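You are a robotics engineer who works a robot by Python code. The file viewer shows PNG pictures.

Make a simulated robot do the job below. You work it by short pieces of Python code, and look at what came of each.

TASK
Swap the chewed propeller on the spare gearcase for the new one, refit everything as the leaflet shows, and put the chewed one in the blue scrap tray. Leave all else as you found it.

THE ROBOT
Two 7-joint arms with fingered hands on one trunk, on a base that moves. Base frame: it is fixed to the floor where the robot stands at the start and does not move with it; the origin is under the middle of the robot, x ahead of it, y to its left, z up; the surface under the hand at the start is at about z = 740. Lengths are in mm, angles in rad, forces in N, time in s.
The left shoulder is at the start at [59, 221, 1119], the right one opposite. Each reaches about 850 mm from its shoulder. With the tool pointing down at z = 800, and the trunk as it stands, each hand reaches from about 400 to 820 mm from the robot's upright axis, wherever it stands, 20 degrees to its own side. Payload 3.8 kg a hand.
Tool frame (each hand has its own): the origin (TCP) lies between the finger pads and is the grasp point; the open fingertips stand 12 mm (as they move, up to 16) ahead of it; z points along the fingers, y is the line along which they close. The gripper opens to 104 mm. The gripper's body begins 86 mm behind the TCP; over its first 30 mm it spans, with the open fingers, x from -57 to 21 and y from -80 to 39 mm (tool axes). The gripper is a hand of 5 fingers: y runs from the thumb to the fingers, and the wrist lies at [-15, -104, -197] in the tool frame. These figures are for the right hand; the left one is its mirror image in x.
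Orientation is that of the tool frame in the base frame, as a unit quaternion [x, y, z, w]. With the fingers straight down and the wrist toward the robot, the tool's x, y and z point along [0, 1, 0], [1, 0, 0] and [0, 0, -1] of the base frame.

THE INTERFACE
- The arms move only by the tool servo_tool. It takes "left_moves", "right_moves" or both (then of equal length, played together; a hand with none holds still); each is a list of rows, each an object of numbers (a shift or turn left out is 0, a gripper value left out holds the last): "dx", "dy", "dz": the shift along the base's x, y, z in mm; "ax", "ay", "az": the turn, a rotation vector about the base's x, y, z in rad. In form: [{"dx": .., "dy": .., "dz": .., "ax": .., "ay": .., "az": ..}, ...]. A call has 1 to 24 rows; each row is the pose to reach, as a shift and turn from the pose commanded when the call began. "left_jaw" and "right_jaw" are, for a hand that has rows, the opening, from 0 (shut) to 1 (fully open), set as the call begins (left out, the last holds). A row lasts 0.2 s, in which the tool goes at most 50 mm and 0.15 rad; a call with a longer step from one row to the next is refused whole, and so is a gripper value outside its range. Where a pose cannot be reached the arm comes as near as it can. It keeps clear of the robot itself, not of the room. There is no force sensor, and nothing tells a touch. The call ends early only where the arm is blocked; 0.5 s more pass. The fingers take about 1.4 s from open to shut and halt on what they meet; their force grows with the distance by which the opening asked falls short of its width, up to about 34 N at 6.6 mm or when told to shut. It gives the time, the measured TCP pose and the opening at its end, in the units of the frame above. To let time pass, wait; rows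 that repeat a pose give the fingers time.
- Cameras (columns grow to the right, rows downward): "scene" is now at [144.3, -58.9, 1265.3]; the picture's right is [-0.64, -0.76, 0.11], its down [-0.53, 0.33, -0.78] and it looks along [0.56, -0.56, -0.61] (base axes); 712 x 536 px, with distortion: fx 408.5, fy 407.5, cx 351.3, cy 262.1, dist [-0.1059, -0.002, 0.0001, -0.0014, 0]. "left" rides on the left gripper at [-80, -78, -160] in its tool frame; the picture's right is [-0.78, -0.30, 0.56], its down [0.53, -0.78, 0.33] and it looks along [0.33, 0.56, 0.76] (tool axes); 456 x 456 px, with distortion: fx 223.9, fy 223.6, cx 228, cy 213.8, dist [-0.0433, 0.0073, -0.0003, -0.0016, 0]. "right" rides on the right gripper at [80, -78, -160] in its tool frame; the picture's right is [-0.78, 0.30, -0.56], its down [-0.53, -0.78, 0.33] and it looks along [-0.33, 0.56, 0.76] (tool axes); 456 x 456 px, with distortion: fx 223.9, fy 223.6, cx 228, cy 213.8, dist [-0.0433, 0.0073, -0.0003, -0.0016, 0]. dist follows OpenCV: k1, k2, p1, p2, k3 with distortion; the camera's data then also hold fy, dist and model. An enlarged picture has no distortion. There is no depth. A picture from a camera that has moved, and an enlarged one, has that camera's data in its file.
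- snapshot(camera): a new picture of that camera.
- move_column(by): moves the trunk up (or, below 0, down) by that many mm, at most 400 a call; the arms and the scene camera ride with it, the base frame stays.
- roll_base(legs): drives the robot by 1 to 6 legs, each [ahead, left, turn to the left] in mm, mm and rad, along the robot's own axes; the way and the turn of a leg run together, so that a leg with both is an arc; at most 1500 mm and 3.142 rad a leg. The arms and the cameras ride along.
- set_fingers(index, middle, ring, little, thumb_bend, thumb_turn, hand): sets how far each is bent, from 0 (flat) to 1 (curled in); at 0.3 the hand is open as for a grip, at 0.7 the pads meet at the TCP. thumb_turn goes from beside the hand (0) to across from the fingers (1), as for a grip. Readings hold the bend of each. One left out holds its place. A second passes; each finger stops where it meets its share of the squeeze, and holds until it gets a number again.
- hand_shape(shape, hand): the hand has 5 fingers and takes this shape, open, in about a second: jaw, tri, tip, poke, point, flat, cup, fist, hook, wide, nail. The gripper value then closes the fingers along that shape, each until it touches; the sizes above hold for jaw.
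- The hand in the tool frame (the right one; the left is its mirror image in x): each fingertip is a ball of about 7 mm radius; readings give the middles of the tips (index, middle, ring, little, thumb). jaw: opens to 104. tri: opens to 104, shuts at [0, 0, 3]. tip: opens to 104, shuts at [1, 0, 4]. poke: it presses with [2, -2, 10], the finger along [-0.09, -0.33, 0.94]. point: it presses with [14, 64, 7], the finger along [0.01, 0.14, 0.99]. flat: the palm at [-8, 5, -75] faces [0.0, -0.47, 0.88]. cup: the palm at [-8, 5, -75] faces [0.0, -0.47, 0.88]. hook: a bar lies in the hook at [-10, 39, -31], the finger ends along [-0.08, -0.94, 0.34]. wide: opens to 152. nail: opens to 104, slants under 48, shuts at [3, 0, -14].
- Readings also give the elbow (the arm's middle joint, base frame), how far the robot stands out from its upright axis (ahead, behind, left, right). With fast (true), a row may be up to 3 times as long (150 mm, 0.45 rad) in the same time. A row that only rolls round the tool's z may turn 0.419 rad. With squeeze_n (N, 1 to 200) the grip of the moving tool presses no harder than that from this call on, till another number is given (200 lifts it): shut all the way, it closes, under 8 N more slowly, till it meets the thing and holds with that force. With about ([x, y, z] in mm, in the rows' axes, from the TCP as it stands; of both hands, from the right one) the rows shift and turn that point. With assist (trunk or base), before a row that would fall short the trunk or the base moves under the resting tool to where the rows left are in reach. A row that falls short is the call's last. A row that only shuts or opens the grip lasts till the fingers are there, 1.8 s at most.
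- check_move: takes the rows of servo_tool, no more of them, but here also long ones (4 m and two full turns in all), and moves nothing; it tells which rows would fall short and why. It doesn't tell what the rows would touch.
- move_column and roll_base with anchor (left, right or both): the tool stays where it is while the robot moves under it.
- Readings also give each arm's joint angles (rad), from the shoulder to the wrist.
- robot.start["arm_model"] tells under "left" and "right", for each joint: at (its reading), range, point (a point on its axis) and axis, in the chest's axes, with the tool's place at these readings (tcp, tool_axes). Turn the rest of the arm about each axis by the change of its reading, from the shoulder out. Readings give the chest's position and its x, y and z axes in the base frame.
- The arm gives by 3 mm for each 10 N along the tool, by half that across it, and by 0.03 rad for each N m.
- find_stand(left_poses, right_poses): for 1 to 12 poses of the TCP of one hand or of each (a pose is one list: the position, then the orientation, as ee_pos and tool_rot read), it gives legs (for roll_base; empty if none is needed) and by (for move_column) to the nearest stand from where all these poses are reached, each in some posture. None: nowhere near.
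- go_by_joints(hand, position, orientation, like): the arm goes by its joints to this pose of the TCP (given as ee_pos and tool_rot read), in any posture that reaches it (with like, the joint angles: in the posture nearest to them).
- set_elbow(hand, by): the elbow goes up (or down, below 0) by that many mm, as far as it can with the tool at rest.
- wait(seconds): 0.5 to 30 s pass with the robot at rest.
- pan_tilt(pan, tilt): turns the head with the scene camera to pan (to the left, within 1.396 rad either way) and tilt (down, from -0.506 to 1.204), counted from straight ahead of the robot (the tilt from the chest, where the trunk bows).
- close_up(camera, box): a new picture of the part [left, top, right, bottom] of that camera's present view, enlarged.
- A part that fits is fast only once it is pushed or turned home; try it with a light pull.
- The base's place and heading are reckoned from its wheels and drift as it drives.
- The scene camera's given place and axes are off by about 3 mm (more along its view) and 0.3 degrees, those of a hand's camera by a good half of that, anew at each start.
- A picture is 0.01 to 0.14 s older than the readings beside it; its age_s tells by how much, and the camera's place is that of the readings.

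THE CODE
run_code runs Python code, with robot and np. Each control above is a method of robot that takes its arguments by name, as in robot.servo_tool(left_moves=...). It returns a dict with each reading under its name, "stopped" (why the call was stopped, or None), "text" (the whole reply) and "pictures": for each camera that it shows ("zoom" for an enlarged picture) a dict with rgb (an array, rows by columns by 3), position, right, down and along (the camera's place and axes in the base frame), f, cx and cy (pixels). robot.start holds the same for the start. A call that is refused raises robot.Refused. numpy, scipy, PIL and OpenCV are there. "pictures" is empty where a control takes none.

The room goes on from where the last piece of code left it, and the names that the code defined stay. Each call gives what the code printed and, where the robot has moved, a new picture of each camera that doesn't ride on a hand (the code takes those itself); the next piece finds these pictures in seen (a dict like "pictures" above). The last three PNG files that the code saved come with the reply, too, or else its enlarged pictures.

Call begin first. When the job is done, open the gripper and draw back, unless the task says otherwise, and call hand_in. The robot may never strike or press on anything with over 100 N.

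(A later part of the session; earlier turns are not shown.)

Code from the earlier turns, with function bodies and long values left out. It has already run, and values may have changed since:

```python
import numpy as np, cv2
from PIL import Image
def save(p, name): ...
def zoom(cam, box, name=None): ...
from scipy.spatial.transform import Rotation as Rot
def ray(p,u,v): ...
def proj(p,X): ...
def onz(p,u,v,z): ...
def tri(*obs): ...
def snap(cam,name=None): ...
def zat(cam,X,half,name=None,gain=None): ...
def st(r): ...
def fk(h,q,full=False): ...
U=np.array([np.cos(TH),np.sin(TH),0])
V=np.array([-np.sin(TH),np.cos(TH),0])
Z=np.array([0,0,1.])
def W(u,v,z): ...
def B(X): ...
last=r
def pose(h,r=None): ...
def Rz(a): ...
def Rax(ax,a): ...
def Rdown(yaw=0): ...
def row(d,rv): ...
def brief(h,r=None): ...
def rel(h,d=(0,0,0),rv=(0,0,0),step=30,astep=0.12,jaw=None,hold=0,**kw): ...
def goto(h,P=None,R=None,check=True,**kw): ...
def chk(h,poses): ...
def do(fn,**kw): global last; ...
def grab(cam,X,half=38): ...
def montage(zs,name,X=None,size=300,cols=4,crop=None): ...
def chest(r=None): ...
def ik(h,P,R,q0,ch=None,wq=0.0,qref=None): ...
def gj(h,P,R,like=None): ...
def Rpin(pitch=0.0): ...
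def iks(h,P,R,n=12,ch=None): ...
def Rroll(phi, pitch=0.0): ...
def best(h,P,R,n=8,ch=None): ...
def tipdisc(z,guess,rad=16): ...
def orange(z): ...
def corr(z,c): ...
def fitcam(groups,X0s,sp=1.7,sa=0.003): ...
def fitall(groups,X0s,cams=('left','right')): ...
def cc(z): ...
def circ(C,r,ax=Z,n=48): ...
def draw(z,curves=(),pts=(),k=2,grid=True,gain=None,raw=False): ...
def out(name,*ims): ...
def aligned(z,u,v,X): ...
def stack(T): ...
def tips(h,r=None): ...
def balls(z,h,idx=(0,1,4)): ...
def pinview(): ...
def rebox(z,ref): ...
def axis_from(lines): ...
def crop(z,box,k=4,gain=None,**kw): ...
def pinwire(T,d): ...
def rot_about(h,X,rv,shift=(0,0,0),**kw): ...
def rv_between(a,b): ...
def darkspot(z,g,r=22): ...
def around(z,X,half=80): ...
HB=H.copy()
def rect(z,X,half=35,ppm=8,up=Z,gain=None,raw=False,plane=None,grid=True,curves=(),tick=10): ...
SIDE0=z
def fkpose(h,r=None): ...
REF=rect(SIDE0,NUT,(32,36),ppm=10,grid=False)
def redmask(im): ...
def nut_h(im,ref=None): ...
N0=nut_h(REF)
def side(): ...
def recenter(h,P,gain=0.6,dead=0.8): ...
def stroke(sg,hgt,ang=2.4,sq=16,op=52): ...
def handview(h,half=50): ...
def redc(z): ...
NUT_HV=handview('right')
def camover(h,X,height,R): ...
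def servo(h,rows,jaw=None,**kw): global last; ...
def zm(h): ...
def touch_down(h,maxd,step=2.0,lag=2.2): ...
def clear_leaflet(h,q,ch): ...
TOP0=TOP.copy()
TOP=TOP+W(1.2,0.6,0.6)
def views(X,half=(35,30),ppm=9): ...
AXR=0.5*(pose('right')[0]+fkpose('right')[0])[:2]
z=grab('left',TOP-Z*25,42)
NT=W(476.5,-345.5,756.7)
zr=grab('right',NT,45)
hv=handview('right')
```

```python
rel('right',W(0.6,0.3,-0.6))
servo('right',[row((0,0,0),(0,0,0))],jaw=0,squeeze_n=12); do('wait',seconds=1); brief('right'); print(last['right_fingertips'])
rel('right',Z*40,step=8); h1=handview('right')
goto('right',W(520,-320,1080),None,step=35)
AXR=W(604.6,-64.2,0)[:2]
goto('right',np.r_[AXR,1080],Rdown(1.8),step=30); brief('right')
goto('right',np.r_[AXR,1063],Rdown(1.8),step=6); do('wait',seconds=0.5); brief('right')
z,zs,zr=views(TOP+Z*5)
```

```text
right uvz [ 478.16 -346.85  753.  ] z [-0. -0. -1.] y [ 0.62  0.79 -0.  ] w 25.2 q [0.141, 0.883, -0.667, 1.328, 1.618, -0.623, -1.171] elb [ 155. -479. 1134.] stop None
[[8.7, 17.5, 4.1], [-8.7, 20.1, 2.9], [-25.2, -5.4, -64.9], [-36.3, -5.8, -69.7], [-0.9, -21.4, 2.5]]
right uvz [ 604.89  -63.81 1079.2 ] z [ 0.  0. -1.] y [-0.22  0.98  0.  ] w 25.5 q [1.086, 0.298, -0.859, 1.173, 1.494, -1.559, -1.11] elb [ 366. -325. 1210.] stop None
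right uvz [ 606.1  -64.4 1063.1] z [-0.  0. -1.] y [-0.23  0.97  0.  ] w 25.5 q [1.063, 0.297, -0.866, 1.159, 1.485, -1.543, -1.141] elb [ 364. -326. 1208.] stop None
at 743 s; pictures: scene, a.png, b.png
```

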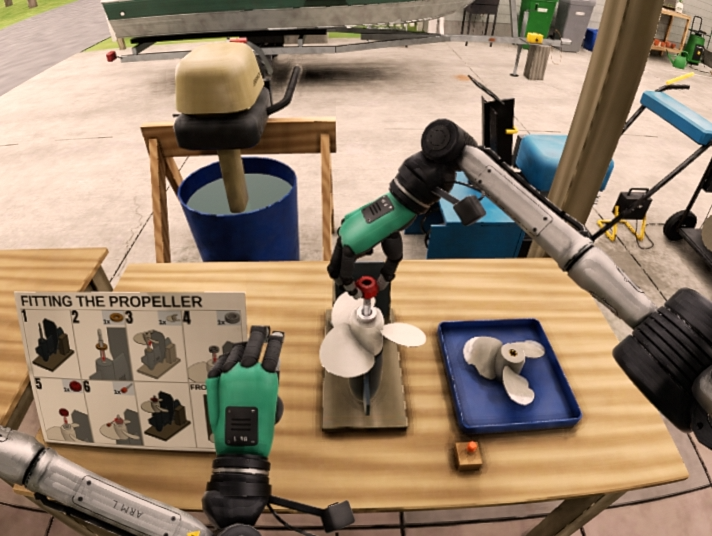

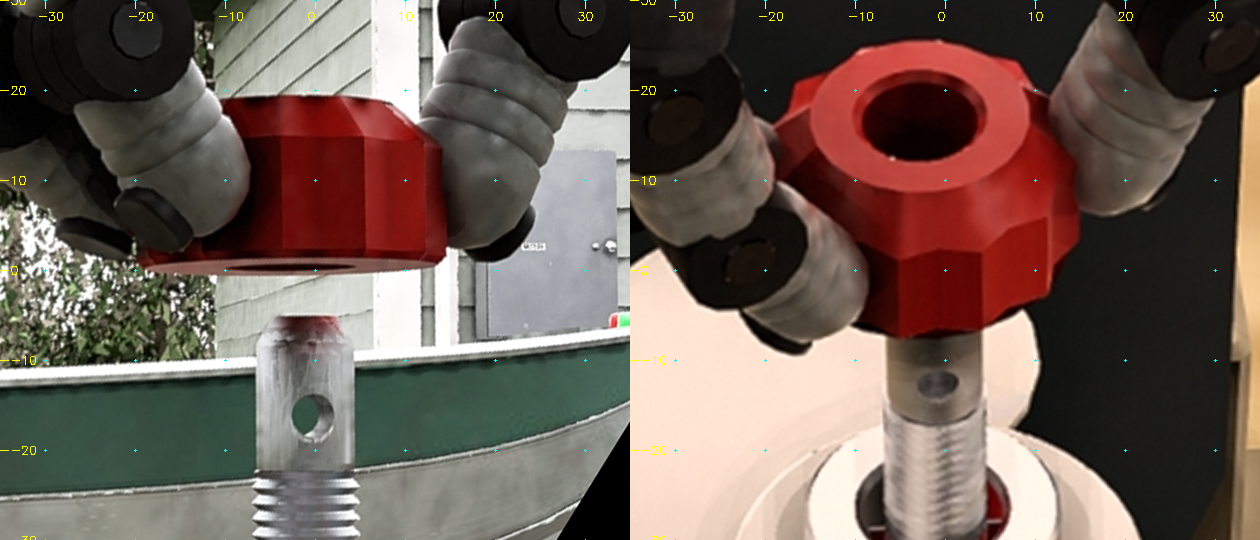

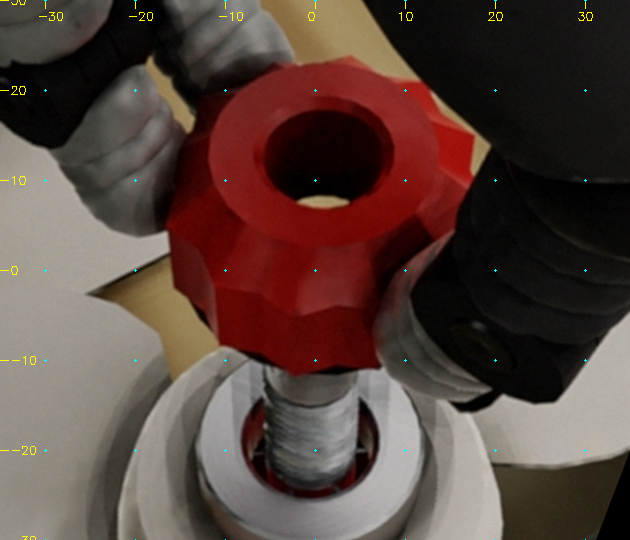

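```python
rel('right',W(-2.0,-1.25,-3),step=2); do('wait',seconds=0.5); brief('right')
z,zs,zr=views(TOP+Z*5)
```

```text
right uvz [ 602.29  -65.39 1060.3 ] z [-0.  0. -1.] y [-0.23  0.97  0.  ] w 25.5 q [1.052, 0.305, -0.866, 1.175, 1.485, -1.538, -1.138] elb [ 363. -329. 1199.] stop None
at 745 s; pictures: scene, a.png, b.png
```

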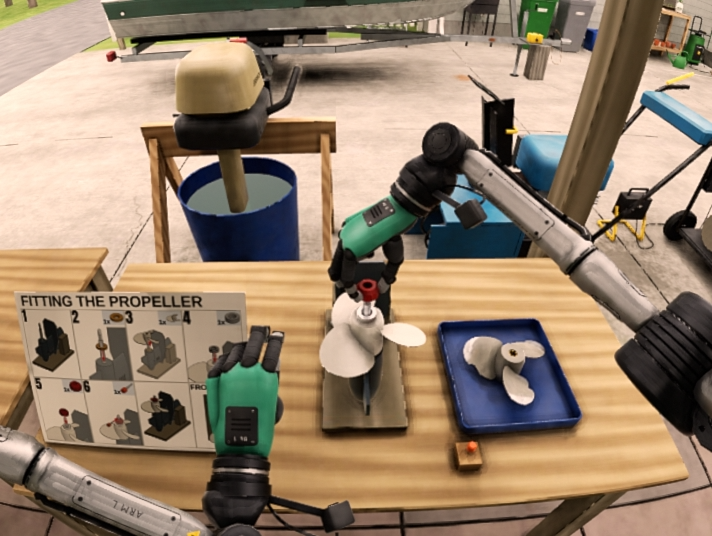

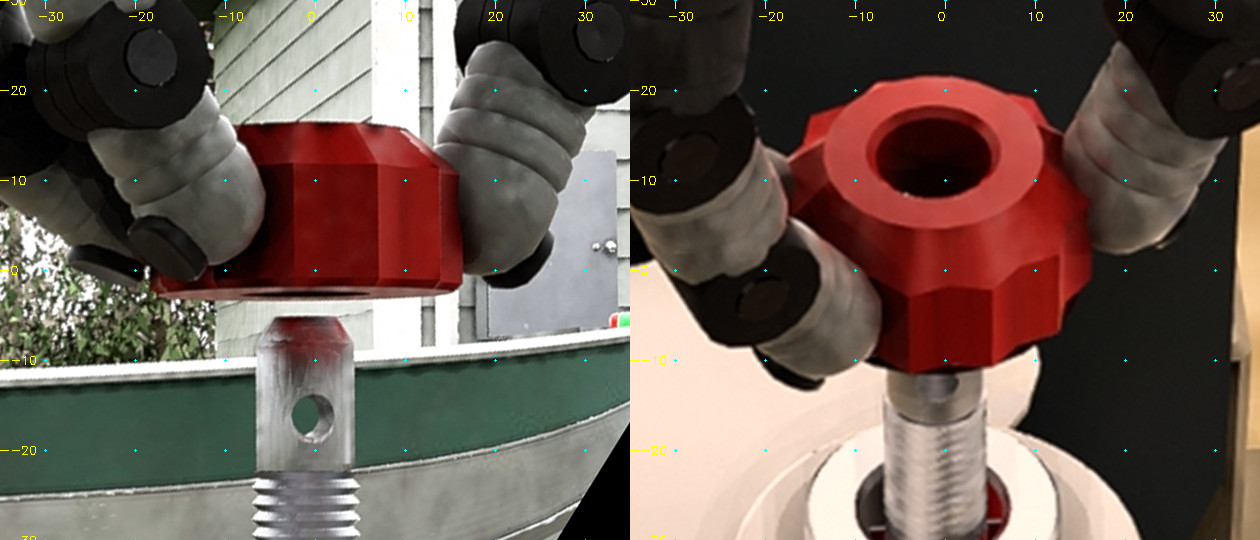

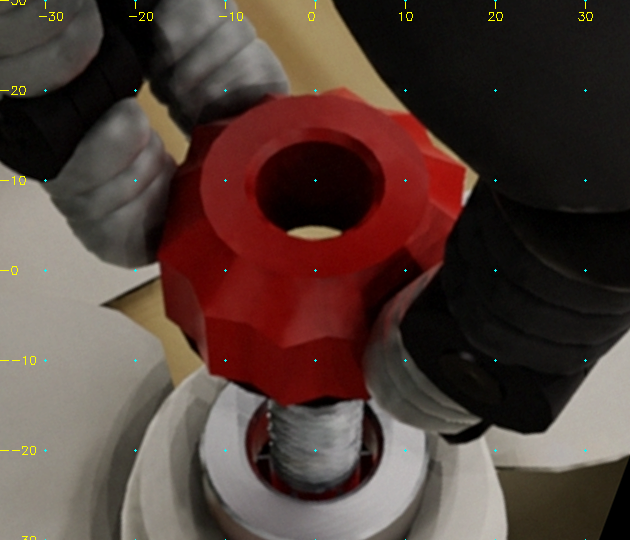

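```python
rel('right',W(0.2,0.2,0))
lag=touch_down('right',27,step=3,lag=2.5)
if lag<2.5: lag=touch_down('right',9,step=1.5,lag=1.8)
brief('right')
z,zs,zr=views(TOP-Z*22)
```

```text
[(3.0, 1057.7, 0.8), (6.0, 1053.2, -0.6), (9.0, 1051.3, 0.4), (12.0, 1048.3, 0.5), (15.0, 1045.3, 0.4), (18.0, 1041.5, -0.4), (21.0, 1039.0, 0.2), (24.0, 1036.4, 0.5), (27.0, 1033.2, 0.3)]
[(1.5, 1031.7, 0.0), (3.0, 1030.1, -0.0), (4.5, 1028.5, -0.1), (6.0, 1028.1, 0.9), (7.5, 1027.9, 2.2)]
right uvz [ 601.16  -66.06 1028.5 ] z [ 0.  0. -1.] y [-0.23  0.97  0.  ] w 24.8 q [1.019, 0.302, -0.899, 1.134, 1.484, -1.482, -1.192] elb [ 356. -323. 1193.] stop None
at 752 s; pictures: scene, a.png, b.png
```

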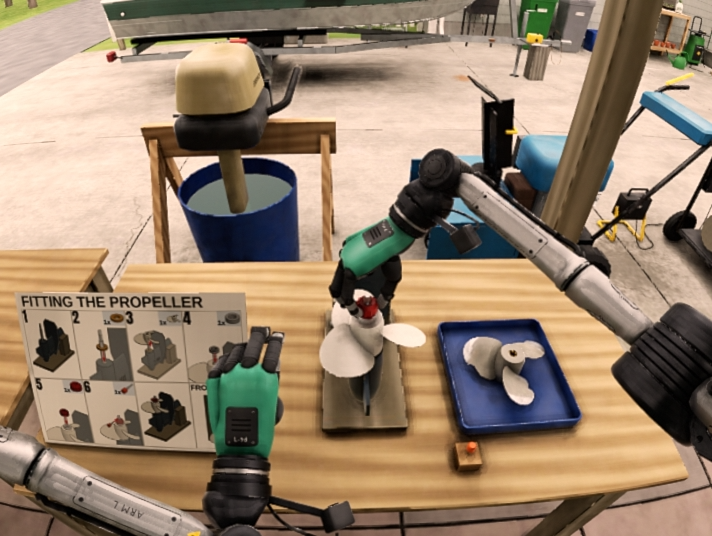

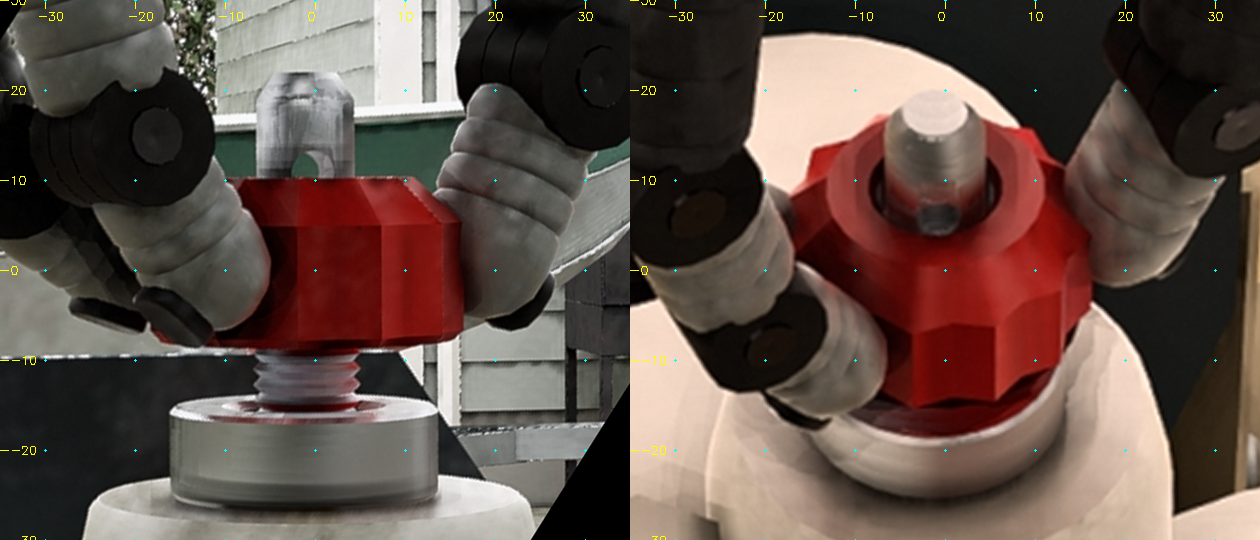

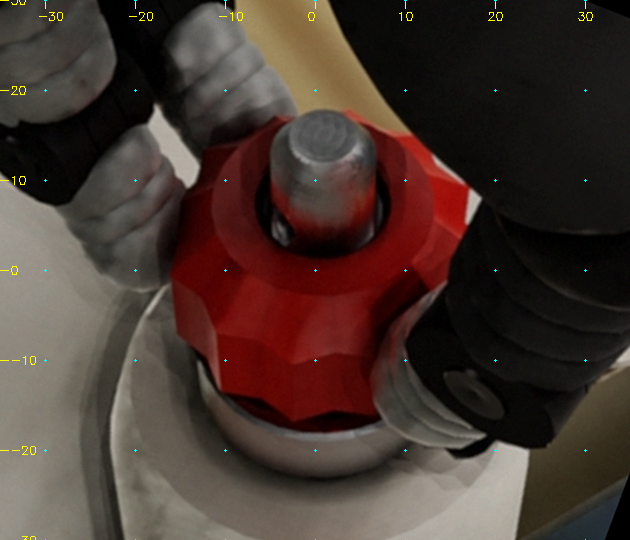

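```python
def nut_h2(im):
    g=cv2.cvtColor(im,cv2.COLOR_RGB2GRAY); t=cv2.cvtColor(REF,cv2.COLOR_RGB2GRAY)[425:560,150:480]
    c=cv2.matchTemplate(g[385:600,110:520],t,cv2.TM_CCOEFF_NORMED); iy,ix=np.unravel_index(c.argmax(),c.shape); dy,dx=iy-40,ix-40
    t=cv2.cvtColor(REF,cv2.COLOR_RGB2GRAY)[35:150,245:385]
    c2=cv2.matchTemplate(g[0:190,205:425],t,cv2.TM_CCOEFF_NORMED); iy,ix=np.unravel_index(c2.argmax(),c2.shape); dy2,dx2=iy-35,ix-40
    m=redmask(im); cols=range(290+dx,340+dx)
    top=np.median([np.nonzero(m[:,c_])[0].min() for c_ in cols if m[:,c_].any()])
    return round(float(N0[1]-(top-dy)/10),2),(int(dx),int(dy),round(float(c.max()),2)),(int(dx2),int(dy2),round(float(c2.max()),2))
def side():
    X=TOP-Z*30; z=grab('left',X+Z*3,42); im=rect(z,X,(32,36),ppm=10,grid=False); return (*nut_h2(im),im)
AX=W(604.2,-64.6,0)[:2]
P=0.5*(pose('right')[0]+fkpose('right')[0])
servo('right',[row(-Z*0.3*(i+1)/20,-Z*2.3*(i+1)/20) for i in range(20)],about=[float(x) for x in W(2.0,1.0,0)],squeeze_n=16); brief('right'); print(last['right_fingertips'])
servo('right',[row((0,0,0),(0,0,0))],jaw=52/104)
e=recenter('right',[AX[0],AX[1],1018.8+7],gain=0.8,dead=0.4)
rel('right',e,Z*2.35,astep=0.15); brief('right')
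s_=side(); print(s_[:3]); out('a.png',REF,s_[3])
```

```text
right uvz [ 606.31  -62.27 1027.1 ] z [ 0.  0. -1.] y [ 0.88 -0.48  0.  ] w 24.8 q [0.789, 0.157, -0.939, 1.592, 0.068, -1.81, 1.318] elb [ 324. -285. 1134.] stop None
[[8.7, 17.5, 4.1], [-9.1, 20.9, 3.0], [-25.0, -5.4, -65.2], [-37.6, -5.4, -70.9], [0.7, -20.3, 2.5]]
right uvz [ 605.39  -64.26 1023.9 ] z [ 0.  0. -1.] y [-0.28  0.96  0.  ] w 52.3 q [1.037, 0.279, -0.906, 1.082, 1.494, -1.506, -1.257] elb [ 359. -320. 1198.] stop None
(6.65, (-7, 12, 0.56), (-13, 14, 0.68))
at 762 s; pictures: scene, a.png
```

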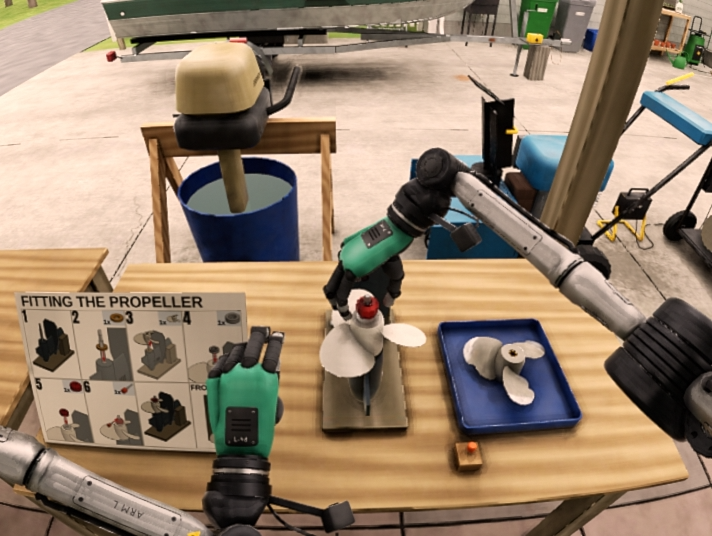

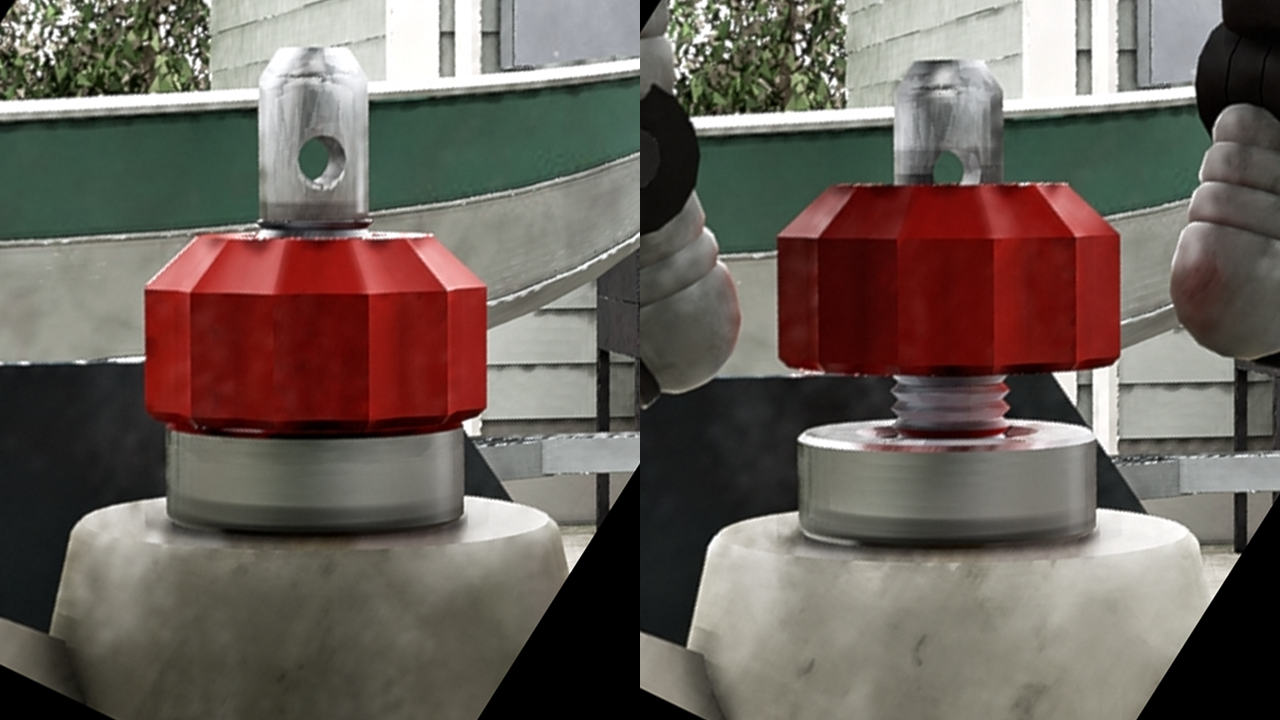

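```python
def stroke_in(hgt,ang=2.3,sq=16,op=52):
    servo('right',[row((0,0,0),(0,0,0))],jaw=0,squeeze_n=sq); w0=last['right_grip_width']
    r=rel('right',-Z*1.75*ang/(2*np.pi),-Z*ang,astep=0.145); w1=last['right_grip_width']
    ok=not r['stopped']
    servo('right',[row((0,0,0),(0,0,0))],jaw=op/104)
    e=recenter('right',[AX[0],AX[1],1018.8+max(hgt-0.64,0)])
    P,R=pose('right'); rv=Rot.from_matrix(Rdown(1.85)@R.T).as_rotvec()
    r=rel('right',e,Z*rv[2],astep=0.15)
    print('w',w0,w1,B(pose('right')[0]),last['right_joint angles'],end=' ')
    return ok and not r['stopped']
hgt=s_[0]
for i in range(11):
    ok=stroke_in(hgt); s_=side(); print(s_[:3])
    if not ok or hgt-s_[0]<0.2 or s_[0]<1.1: hgt=s_[0]; break
    hgt=s_[0]
out('a.png',REF,s_[3])
```

```text
w 25.9 25.2 [ 604.78  -65.69 1024.2 ] [1.049, 0.29, -0.934, 1.082, 1.522, -1.491, -1.255] (5.9, (-6, 11, 0.57), (-5, 16, 0.69))
w 23.5 23.1 [ 603.55  -64.78 1024.9 ] [1.051, 0.291, -0.941, 1.087, 1.525, -1.487, -1.253] (5.3, (-7, 12, 0.59), (-6, 17, 0.68))
w 24.5 22.5 [ 604.7  -65.5 1022.6] [1.07, 0.295, -0.976, 1.072, 1.55, -1.475, -1.262] (4.6, (-6, 11, 0.61), (-4, 17, 0.7))
w 24.1 24.3 [ 604.52  -63.96 1022.3 ] [1.066, 0.302, -0.981, 1.082, 1.56, -1.47, -1.265] (3.9, (-6, 11, 0.63), (-13, 12, 0.67))
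w 24.5 23.7 [ 604.35  -64.89 1022.7 ] [1.079, 0.309, -1.002, 1.08, 1.58, -1.452, -1.262] (3.1, (-5, 10, 0.71), (-11, 12, 0.67))
w 23.9 24.0 [ 605.35  -65.24 1021.5 ] [1.091, 0.314, -1.025, 1.079, 1.592, -1.447, -1.26] (2.5, (-8, 11, 0.79), (-6, 17, 0.68))
w 24.1 23.8 [ 605.48  -64.22 1020.9 ] [1.101, 0.318, -1.049, 1.073, 1.618, -1.428, -1.258] (1.8, (-7, 11, 0.85), (-5, 17, 0.68))
w 28.1 26.2 [ 605.48  -64.22 1021.9 ] [1.119, 0.323, -1.082, 1.068, 1.648, -1.419, -1.264] (1.2, (-7, 12, 0.88), (-12, 13, 0.68))
w 26.5 25.6 [ 604.52  -63.96 1020.4 ] [1.126, 0.34, -1.112, 1.089, 1.669, -1.393, -1.257] (0.5, (-7, 12, 0.9), (-5, 16, 0.64))
at 860 s; pictures: scene, a.png
```

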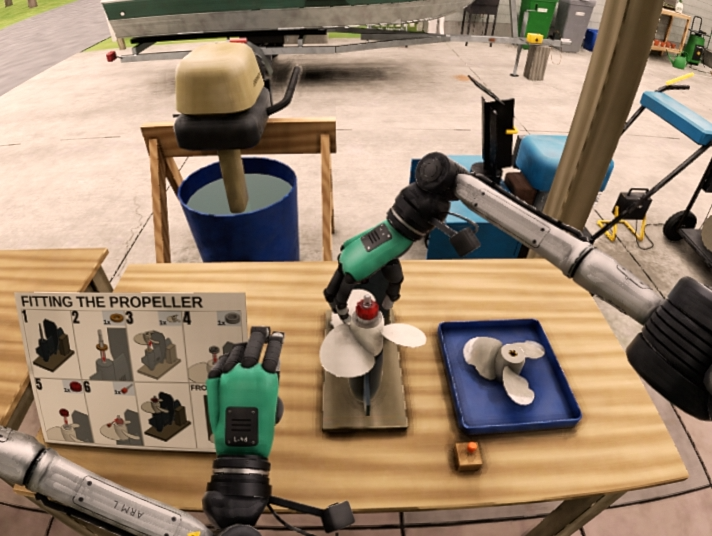

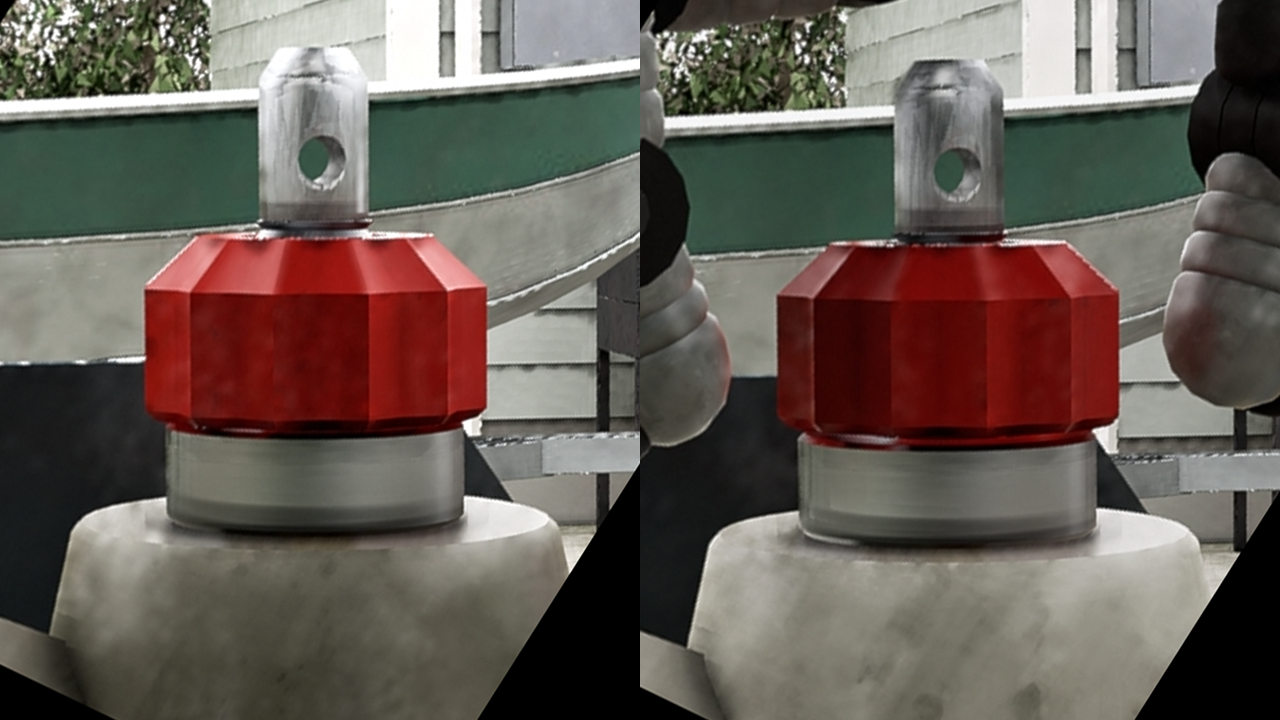

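```python
def yaw(h):
    y=B(pose(h)[1][:,1]); return float(np.arctan2(y[1],y[0]))
servo('right',[row((0,0,0),(0,0,0))],jaw=0,squeeze_n=25); do('wait',seconds=0.5)
hs=[handview('right')]; ys=[yaw('right')]; ss=[side()]
m0=redmask(np.clip(hs[0]['rgb']*2.2,0,255).astype(np.uint8))
for i in range(8):
    r=rel('right',-Z*0.08,-Z*0.29,astep=0.1)
    hs.append(handview('right')); ys.append(yaw('right'))
    m=redmask(np.clip(hs[-1]['rgb']*2.2,0,255).astype(np.uint8))
    print(round(ys[-1],3),round(ys[0]-0.29*(i+1),3),int((m^m0).sum()),np.array(last['right_fingertips'])[[0,1,4]].tolist(),last['right_grip_width'])
    if r['stopped'] or ys[-1]-(ys[0]-0.29*(i+1))>0.04: break
ts=[np.clip(h['rgb'][110:370,130:390]*2.4,0,255).astype(np.uint8) for h in hs]
while len(ts)%5: ts.append(np.zeros_like(ts[0]))
Image.fromarray(np.vstack([np.hstack(ts[i:i+5]) for i in range(0,len(ts),5)])).save('a.png')
```

```text
1.564 1.555 1975 [[9.2, 16.2, 4.5], [-7.9, 18.9, 3.8], [0.1, -21.4, 2.9]] 24.0
1.266 1.265 3367 [[9.3, 16.7, 4.7], [-7.9, 18.9, 3.8], [1.0, -21.0, 3.2]] 23.0
0.983 0.975 3638 [[9.3, 16.7, 4.7], [-9.2, 20.4, 4.0], [-0.3, -21.1, 2.5]] 22.5
0.684 0.685 4159 [[10.3, 16.0, 2.7], [-9.2, 20.4, 4.0], [-0.5, -20.4, 3.8]] 21.9
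0.399 0.395 4442 [[10.3, 16.0, 2.7], [-9.2, 20.4, 4.0], [-0.5, -20.4, 3.8]] 21.5
0.114 0.105 5088 [[10.3, 16.0, 2.7], [-8.8, 21.1, 5.7], [-3.1, -20.4, 1.9]] 21.4
-0.169 -0.185 6642 [[8.8, 15.4, 4.4], [-8.8, 21.1, 5.7], [-5.0, -20.2, 1.9]] 21.4
-0.459 -0.475 7915 [[9.8, 17.9, 3.8], [-9.2, 17.5, 4.6], [-5.0, -20.2, 1.9]] 21.0
at 870 s; pictures: scene, a.png
```

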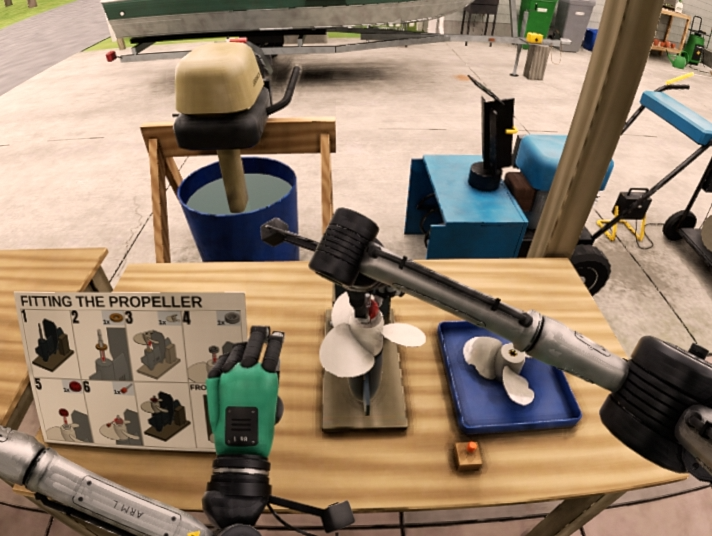

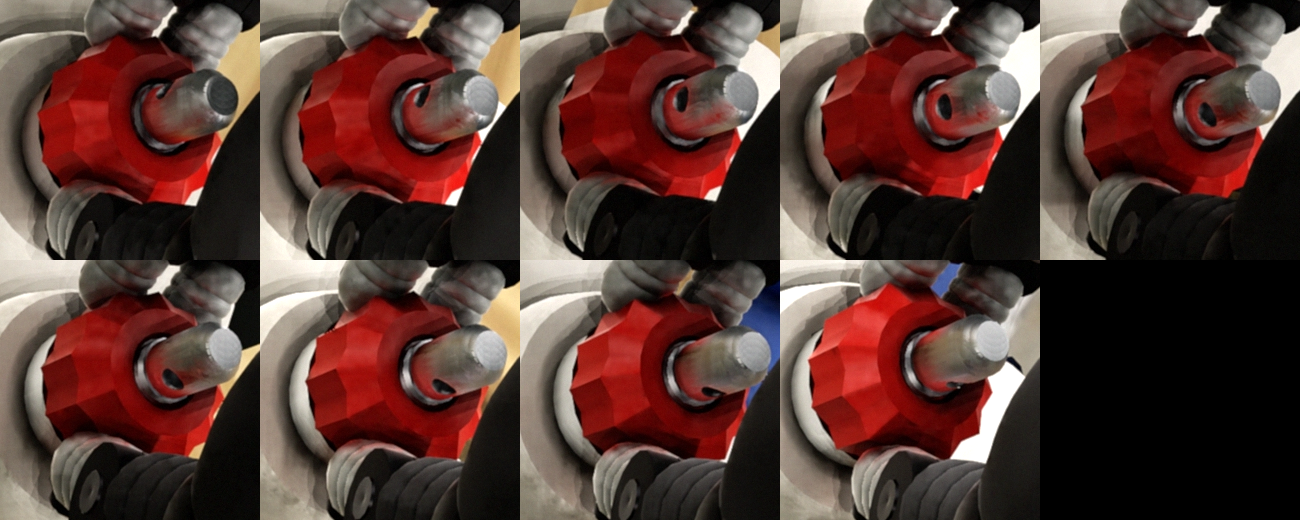

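```python
servo('right',[row((0,0,0),(0,0,0))],jaw=52/104)
e=recenter('right',[AX[0],AX[1],1018.8]); rel('right',e,Z*(1.45-yaw('right')),astep=0.15)
sa=side(); print(sa[:3])
servo('right',[row((0,0,0),(0,0,0))],jaw=0,squeeze_n=30); do('wait',seconds=0.5); print(np.array(last['right_fingertips'])[[0,1,4]].tolist(),yaw('right'))
rel('right',(0,0,0),-Z*0.36,astep=0.06); print(np.array(last['right_fingertips'])[[0,1,4]].tolist(),yaw('right'))
servo('right',[row((0,0,0),(0,0,0))],jaw=52/104)
rel('right',(0,0,0),Z*0.36,astep=0.12)
sb=side(); print(sb[:3])
out('a.png',REF[100:600,100:540],sa[3][100:600,100:540],sb[3][100:600,100:540])
```

```text
(0.0, (-7, 12, 0.91), (-4, 14, 0.82))
[[10.0, 17.8, 4.2], [-8.2, 20.1, 3.9], [0.4, -20.5, 2.8]] 1.447310931118563
[[9.8, 16.1, 2.8], [-9.1, 19.9, 2.6], [-6.1, -19.6, 2.0]] 1.098873830009784
(-0.1, (-7, 11, 0.9), (-5, 12, 0.83))
at 882 s; pictures: scene, a.png
```

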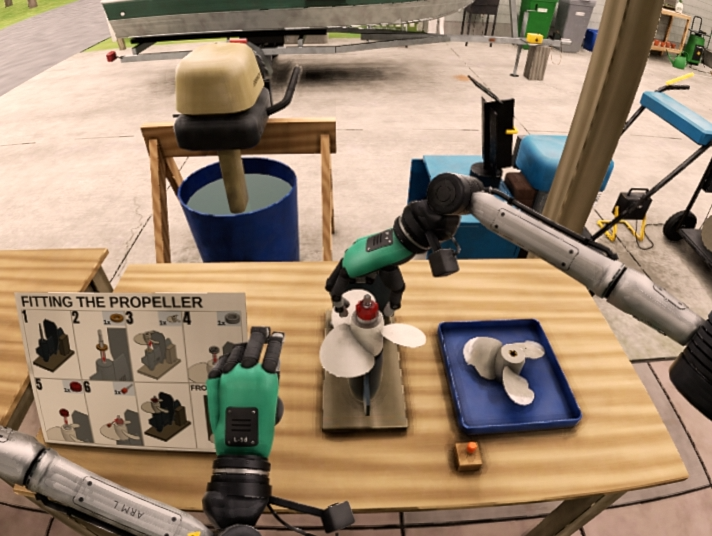

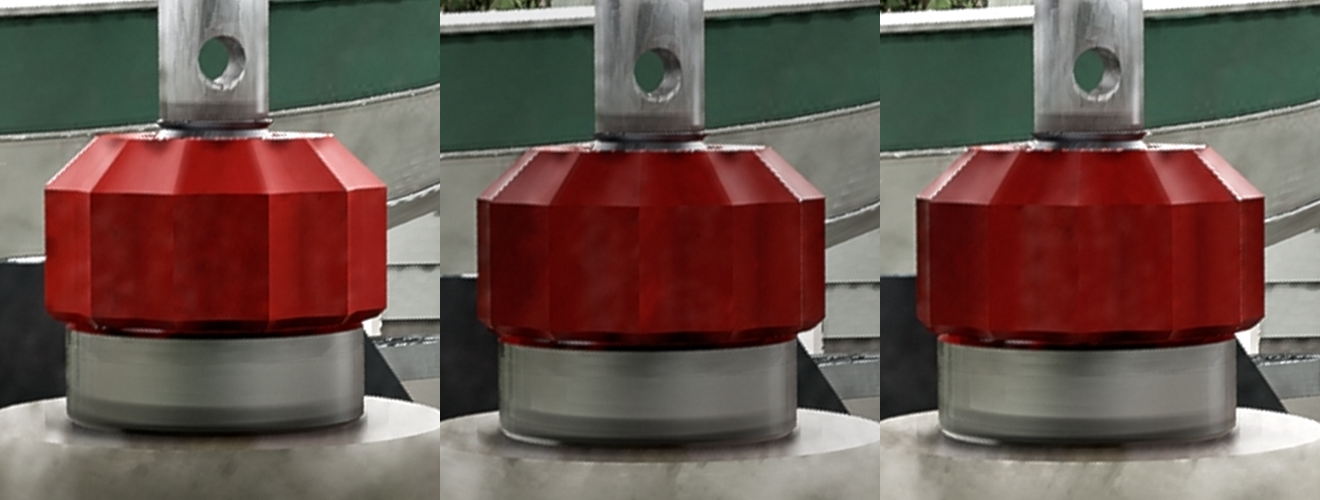

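```python
rel('right',Z*65,step=12)
goto('right',W(520,-280,1075),Rdown(0.6),step=40,jaw=30/104)
PH=HB+W(1,1,24.3); print(B(PH))
goto('right',PH+Z*45,Rdown(0.6),step=35); do('wait',seconds=0.5); brief('right')
goto('left',W(540,70,1100),Rroll(0,0.8)); goto('left',W(600,70,1130),Rdown(-0.4)); goto('left',W(660,10,1095),Rdown(-1.2)); brief('left')
zr=grab('right',PH,38); zs=grab('scene',PH,45); zl=grab('left',TOP-Z*11-U*10,38)
out('a.png',rect(zr,PH+Z*8.7,(30,30),ppm=9,plane=(-V,U)),rect(zs,PH+Z*8.7,(30,30),ppm=9,plane=(-V,U))); out('b.png',draw(zl,k=1.3))
```

```text
[ 484.94 -244.86  789.32]
right uvz [ 485.77 -244.54  835.9 ] z [ 0.  0. -1.] y [0.83 0.56 0.  ] w 28.6 q [0.534, 1.087, -1.241, 1.829, 0.672, -0.492, 0.401] elb [ 195. -508. 1192.] stop None
left uvz [ 660.45    9.27 1094.1 ] z [-0.01 -0.   -1.  ] y [ 0.37 -0.93  0.  ] w 20.3 q [1.497, 0.546, -1.566, 1.26, 1.864, -0.956, -0.597] elb [ 372.  305. 1315.] stop None
at 894 s; pictures: scene, a.png, b.png
```

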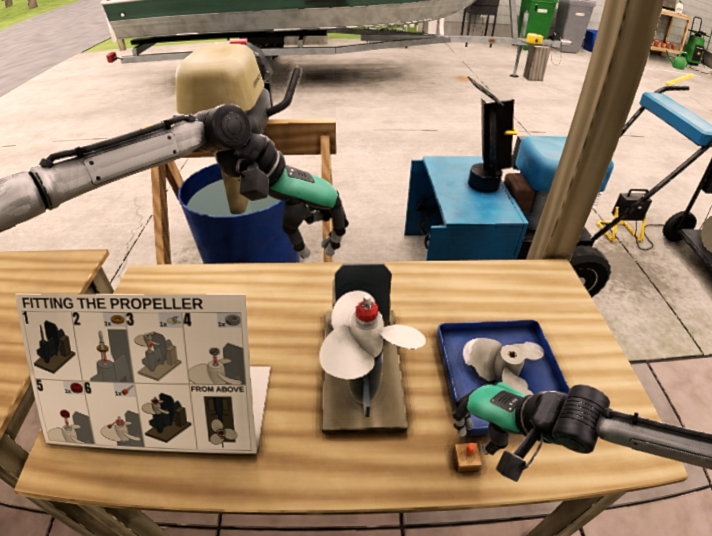

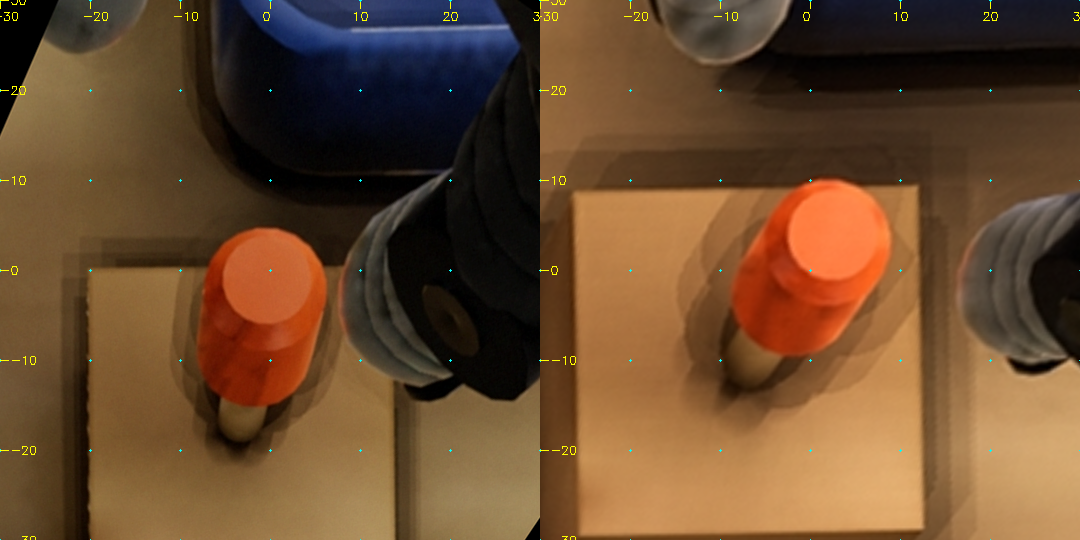

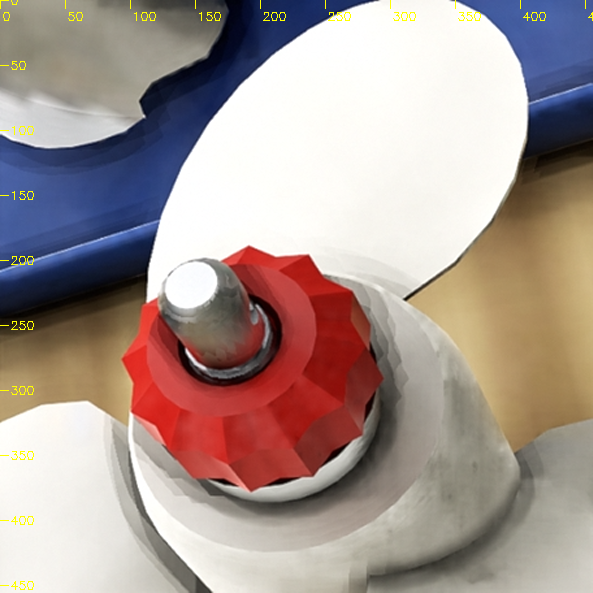

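```python
goto('left',W(625,20,1100),None); brief('left')
PH=PH+W(-0.5,0.3,0)
goto('right',PH+Z*18,None,step=10); goto('right',PH+Z*3.6,None,step=4); do('wait',seconds=0.5); brief('right'); print(B(fkpose('right')[0]),last['right_fingertips'])
zr=grab('right',PH,38); zs=grab('scene',PH,45)
out('a.png',rect(zr,PH,(32,32),ppm=10,plane=(-V,U),gain=2.3),rect(zs,PH,(32,32),ppm=10,plane=(-V,U)))
```

```text
left uvz [ 624.41   20.65 1098.  ] z [-0. -0. -1.] y [ 0.37 -0.93  0.  ] w 20.3 q [1.506, 0.675, -1.574, 1.478, 1.81, -0.929, -0.49] elb [ 353.  340. 1316.] stop None
right uvz [ 484.96 -244.12  792.5 ] z [ 0.  0. -1.] y [0.83 0.56 0.  ] w 28.6 q [0.497, 0.988, -1.269, 1.665, 0.63, -0.401, 0.384] elb [ 197. -486. 1176.] stop None
[ 485.5  -243.78  792.43] [[8.8, 21.2, 4.0], [-8.8, 22.2, 4.6], [-25.6, -6.6, -54.7], [-35.4, -8.1, -62.4], [0.1, -22.9, 2.9]]
at 898 s; pictures: scene, a.png
```

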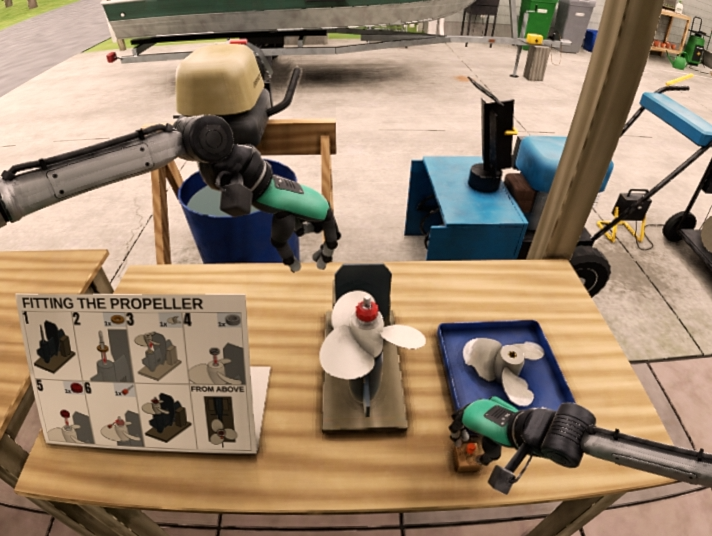

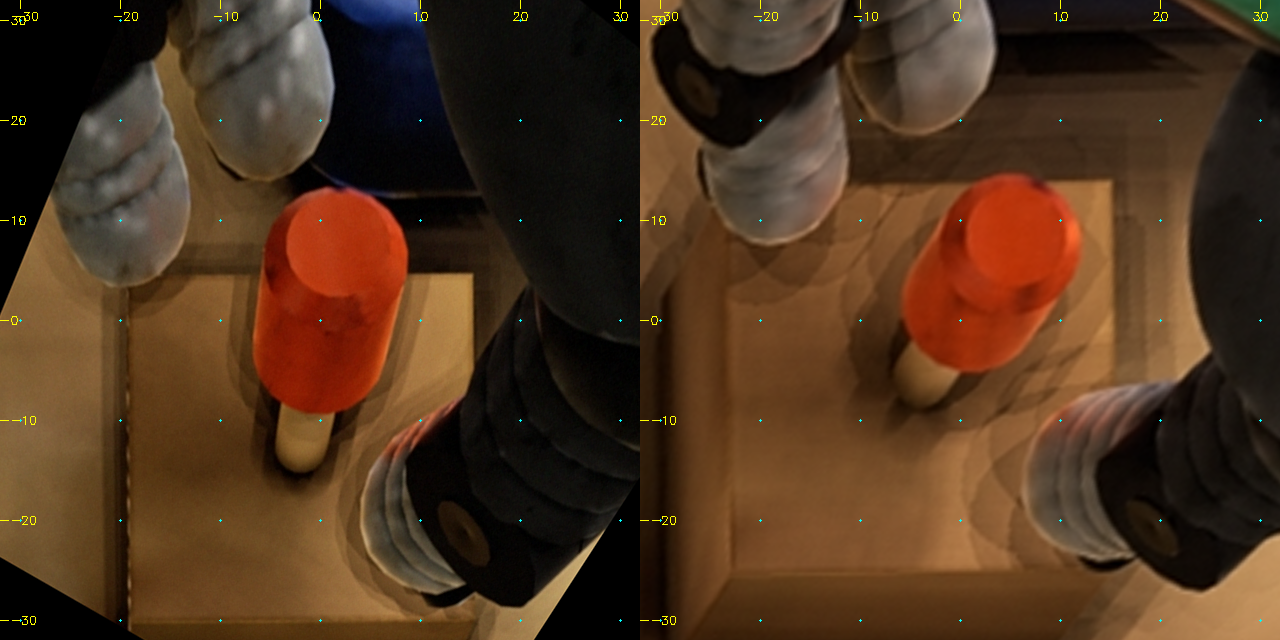

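```python
rel('right',W(0,-2.1,2.3))
servo('right',[row((0,0,0),(0,0,0))]*4,jaw=0,squeeze_n=6); do('wait',seconds=1.5); brief('right'); print(last['right_fingertips'])
h0=handview('right',38)
rel('right',Z*10,step=2); h1=handview('right',38); print(last['right_fingertips'])
zs=grab('scene',PH,45)
out('a.png',draw(h0,k=1.1,gain=2.3),draw(h1,k=1.1,gain=2.3),rect(zs,PH,(30,30),ppm=8))
```

```text
right uvz [ 485.  -246.9  795.6] z [ 0.  0. -1.] y [0.83 0.56 0.  ] w 6.5 q [0.499, 0.998, -1.269, 1.674, 0.635, -0.401, 0.382] elb [ 197. -494. 1177.] stop None
[[8.0, 7.7, 3.7], [-8.8, 13.0, 4.7], [-24.5, -5.2, -65.5], [-37.3, -4.9, -71.0], [1.1, -10.9, 2.6]]
[[8.0, 7.7, 3.7], [-8.8, 13.0, 4.7], [-24.5, -5.2, -65.5], [-37.3, -4.9, -71.0], [1.1, -10.9, 2.6]]
at 903 s; pictures: scene, a.png
```

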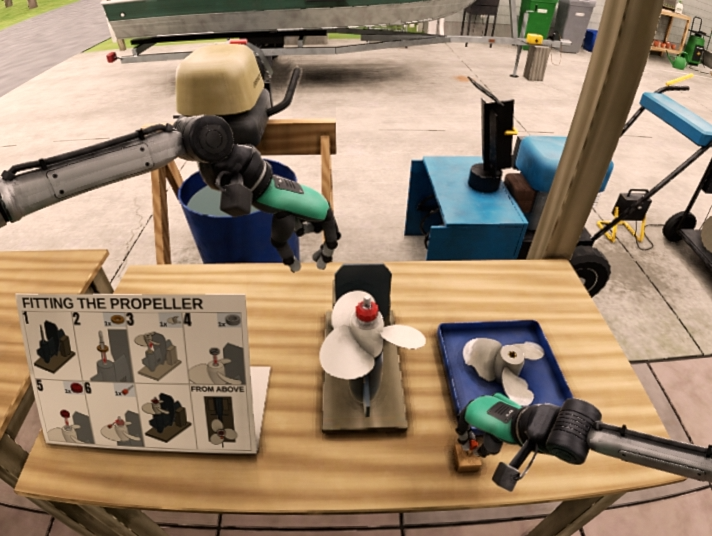

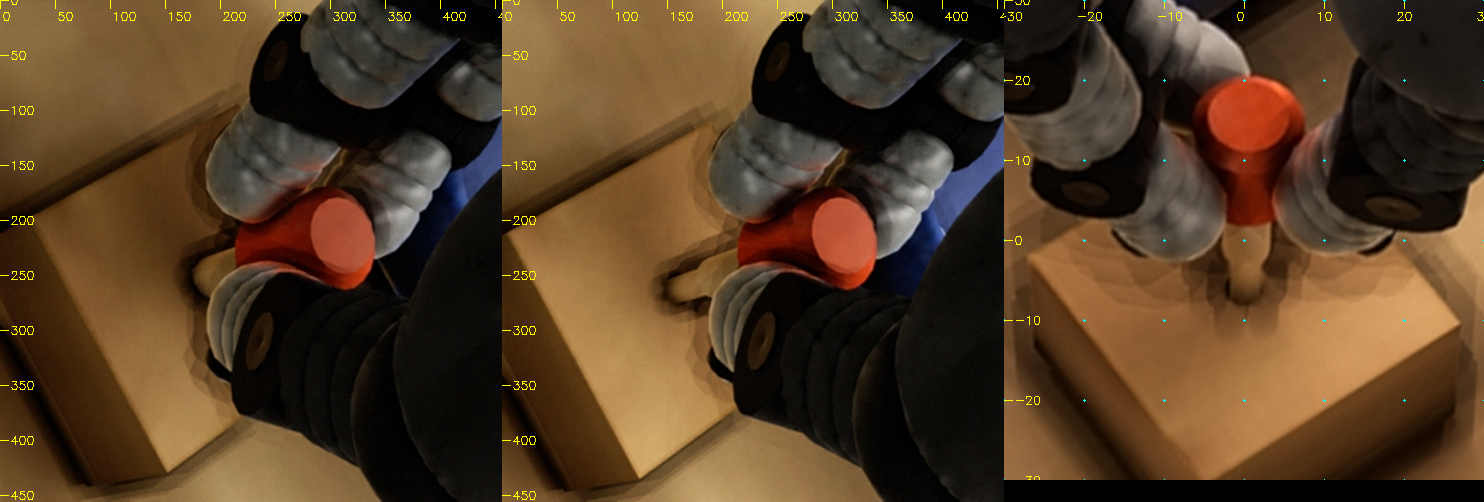

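```python
rel('right',-Z*9.5,step=2)
servo('right',[row((0,0,0),(0,0,0))],jaw=26/104)
R=pose('right')[1]; rel('right',-R[:,0]*2.2-Z*0.5)
servo('right',[row((0,0,0),(0,0,0))]*4,jaw=0,squeeze_n=6); do('wait',seconds=1.5); brief('right'); print(last['right_fingertips'])
h0=handview('right',38)
rel('right',Z*10,step=2); h1=handview('right',38); print(last['right_fingertips'])
zs=grab('scene',PH,45)
out('a.png',draw(h0,k=1.1,gain=2.3),draw(h1,k=1.1,gain=2.3),rect(zs,PH,(30,30),ppm=8))
```

```text
right uvz [ 486.39 -248.5   794.1 ] z [ 0.  0. -1.] y [0.83 0.56 0.  ] w 4.0 q [0.499, 1.002, -1.269, 1.674, 0.644, -0.4, 0.375] elb [ 199. -490. 1177.] stop None
[[9.7, 9.0, 5.2], [-8.9, 9.3, 4.2], [-25.0, -4.9, -65.0], [-37.5, -6.6, -70.2], [-0.1, -11.9, 3.3]]
[[9.7, 9.0, 5.2], [-8.9, 9.3, 4.2], [-25.0, -4.9, -65.0], [-37.5, -6.6, -70.2], [-0.1, -11.9, 3.3]]
at 912 s; pictures: scene, a.png
```

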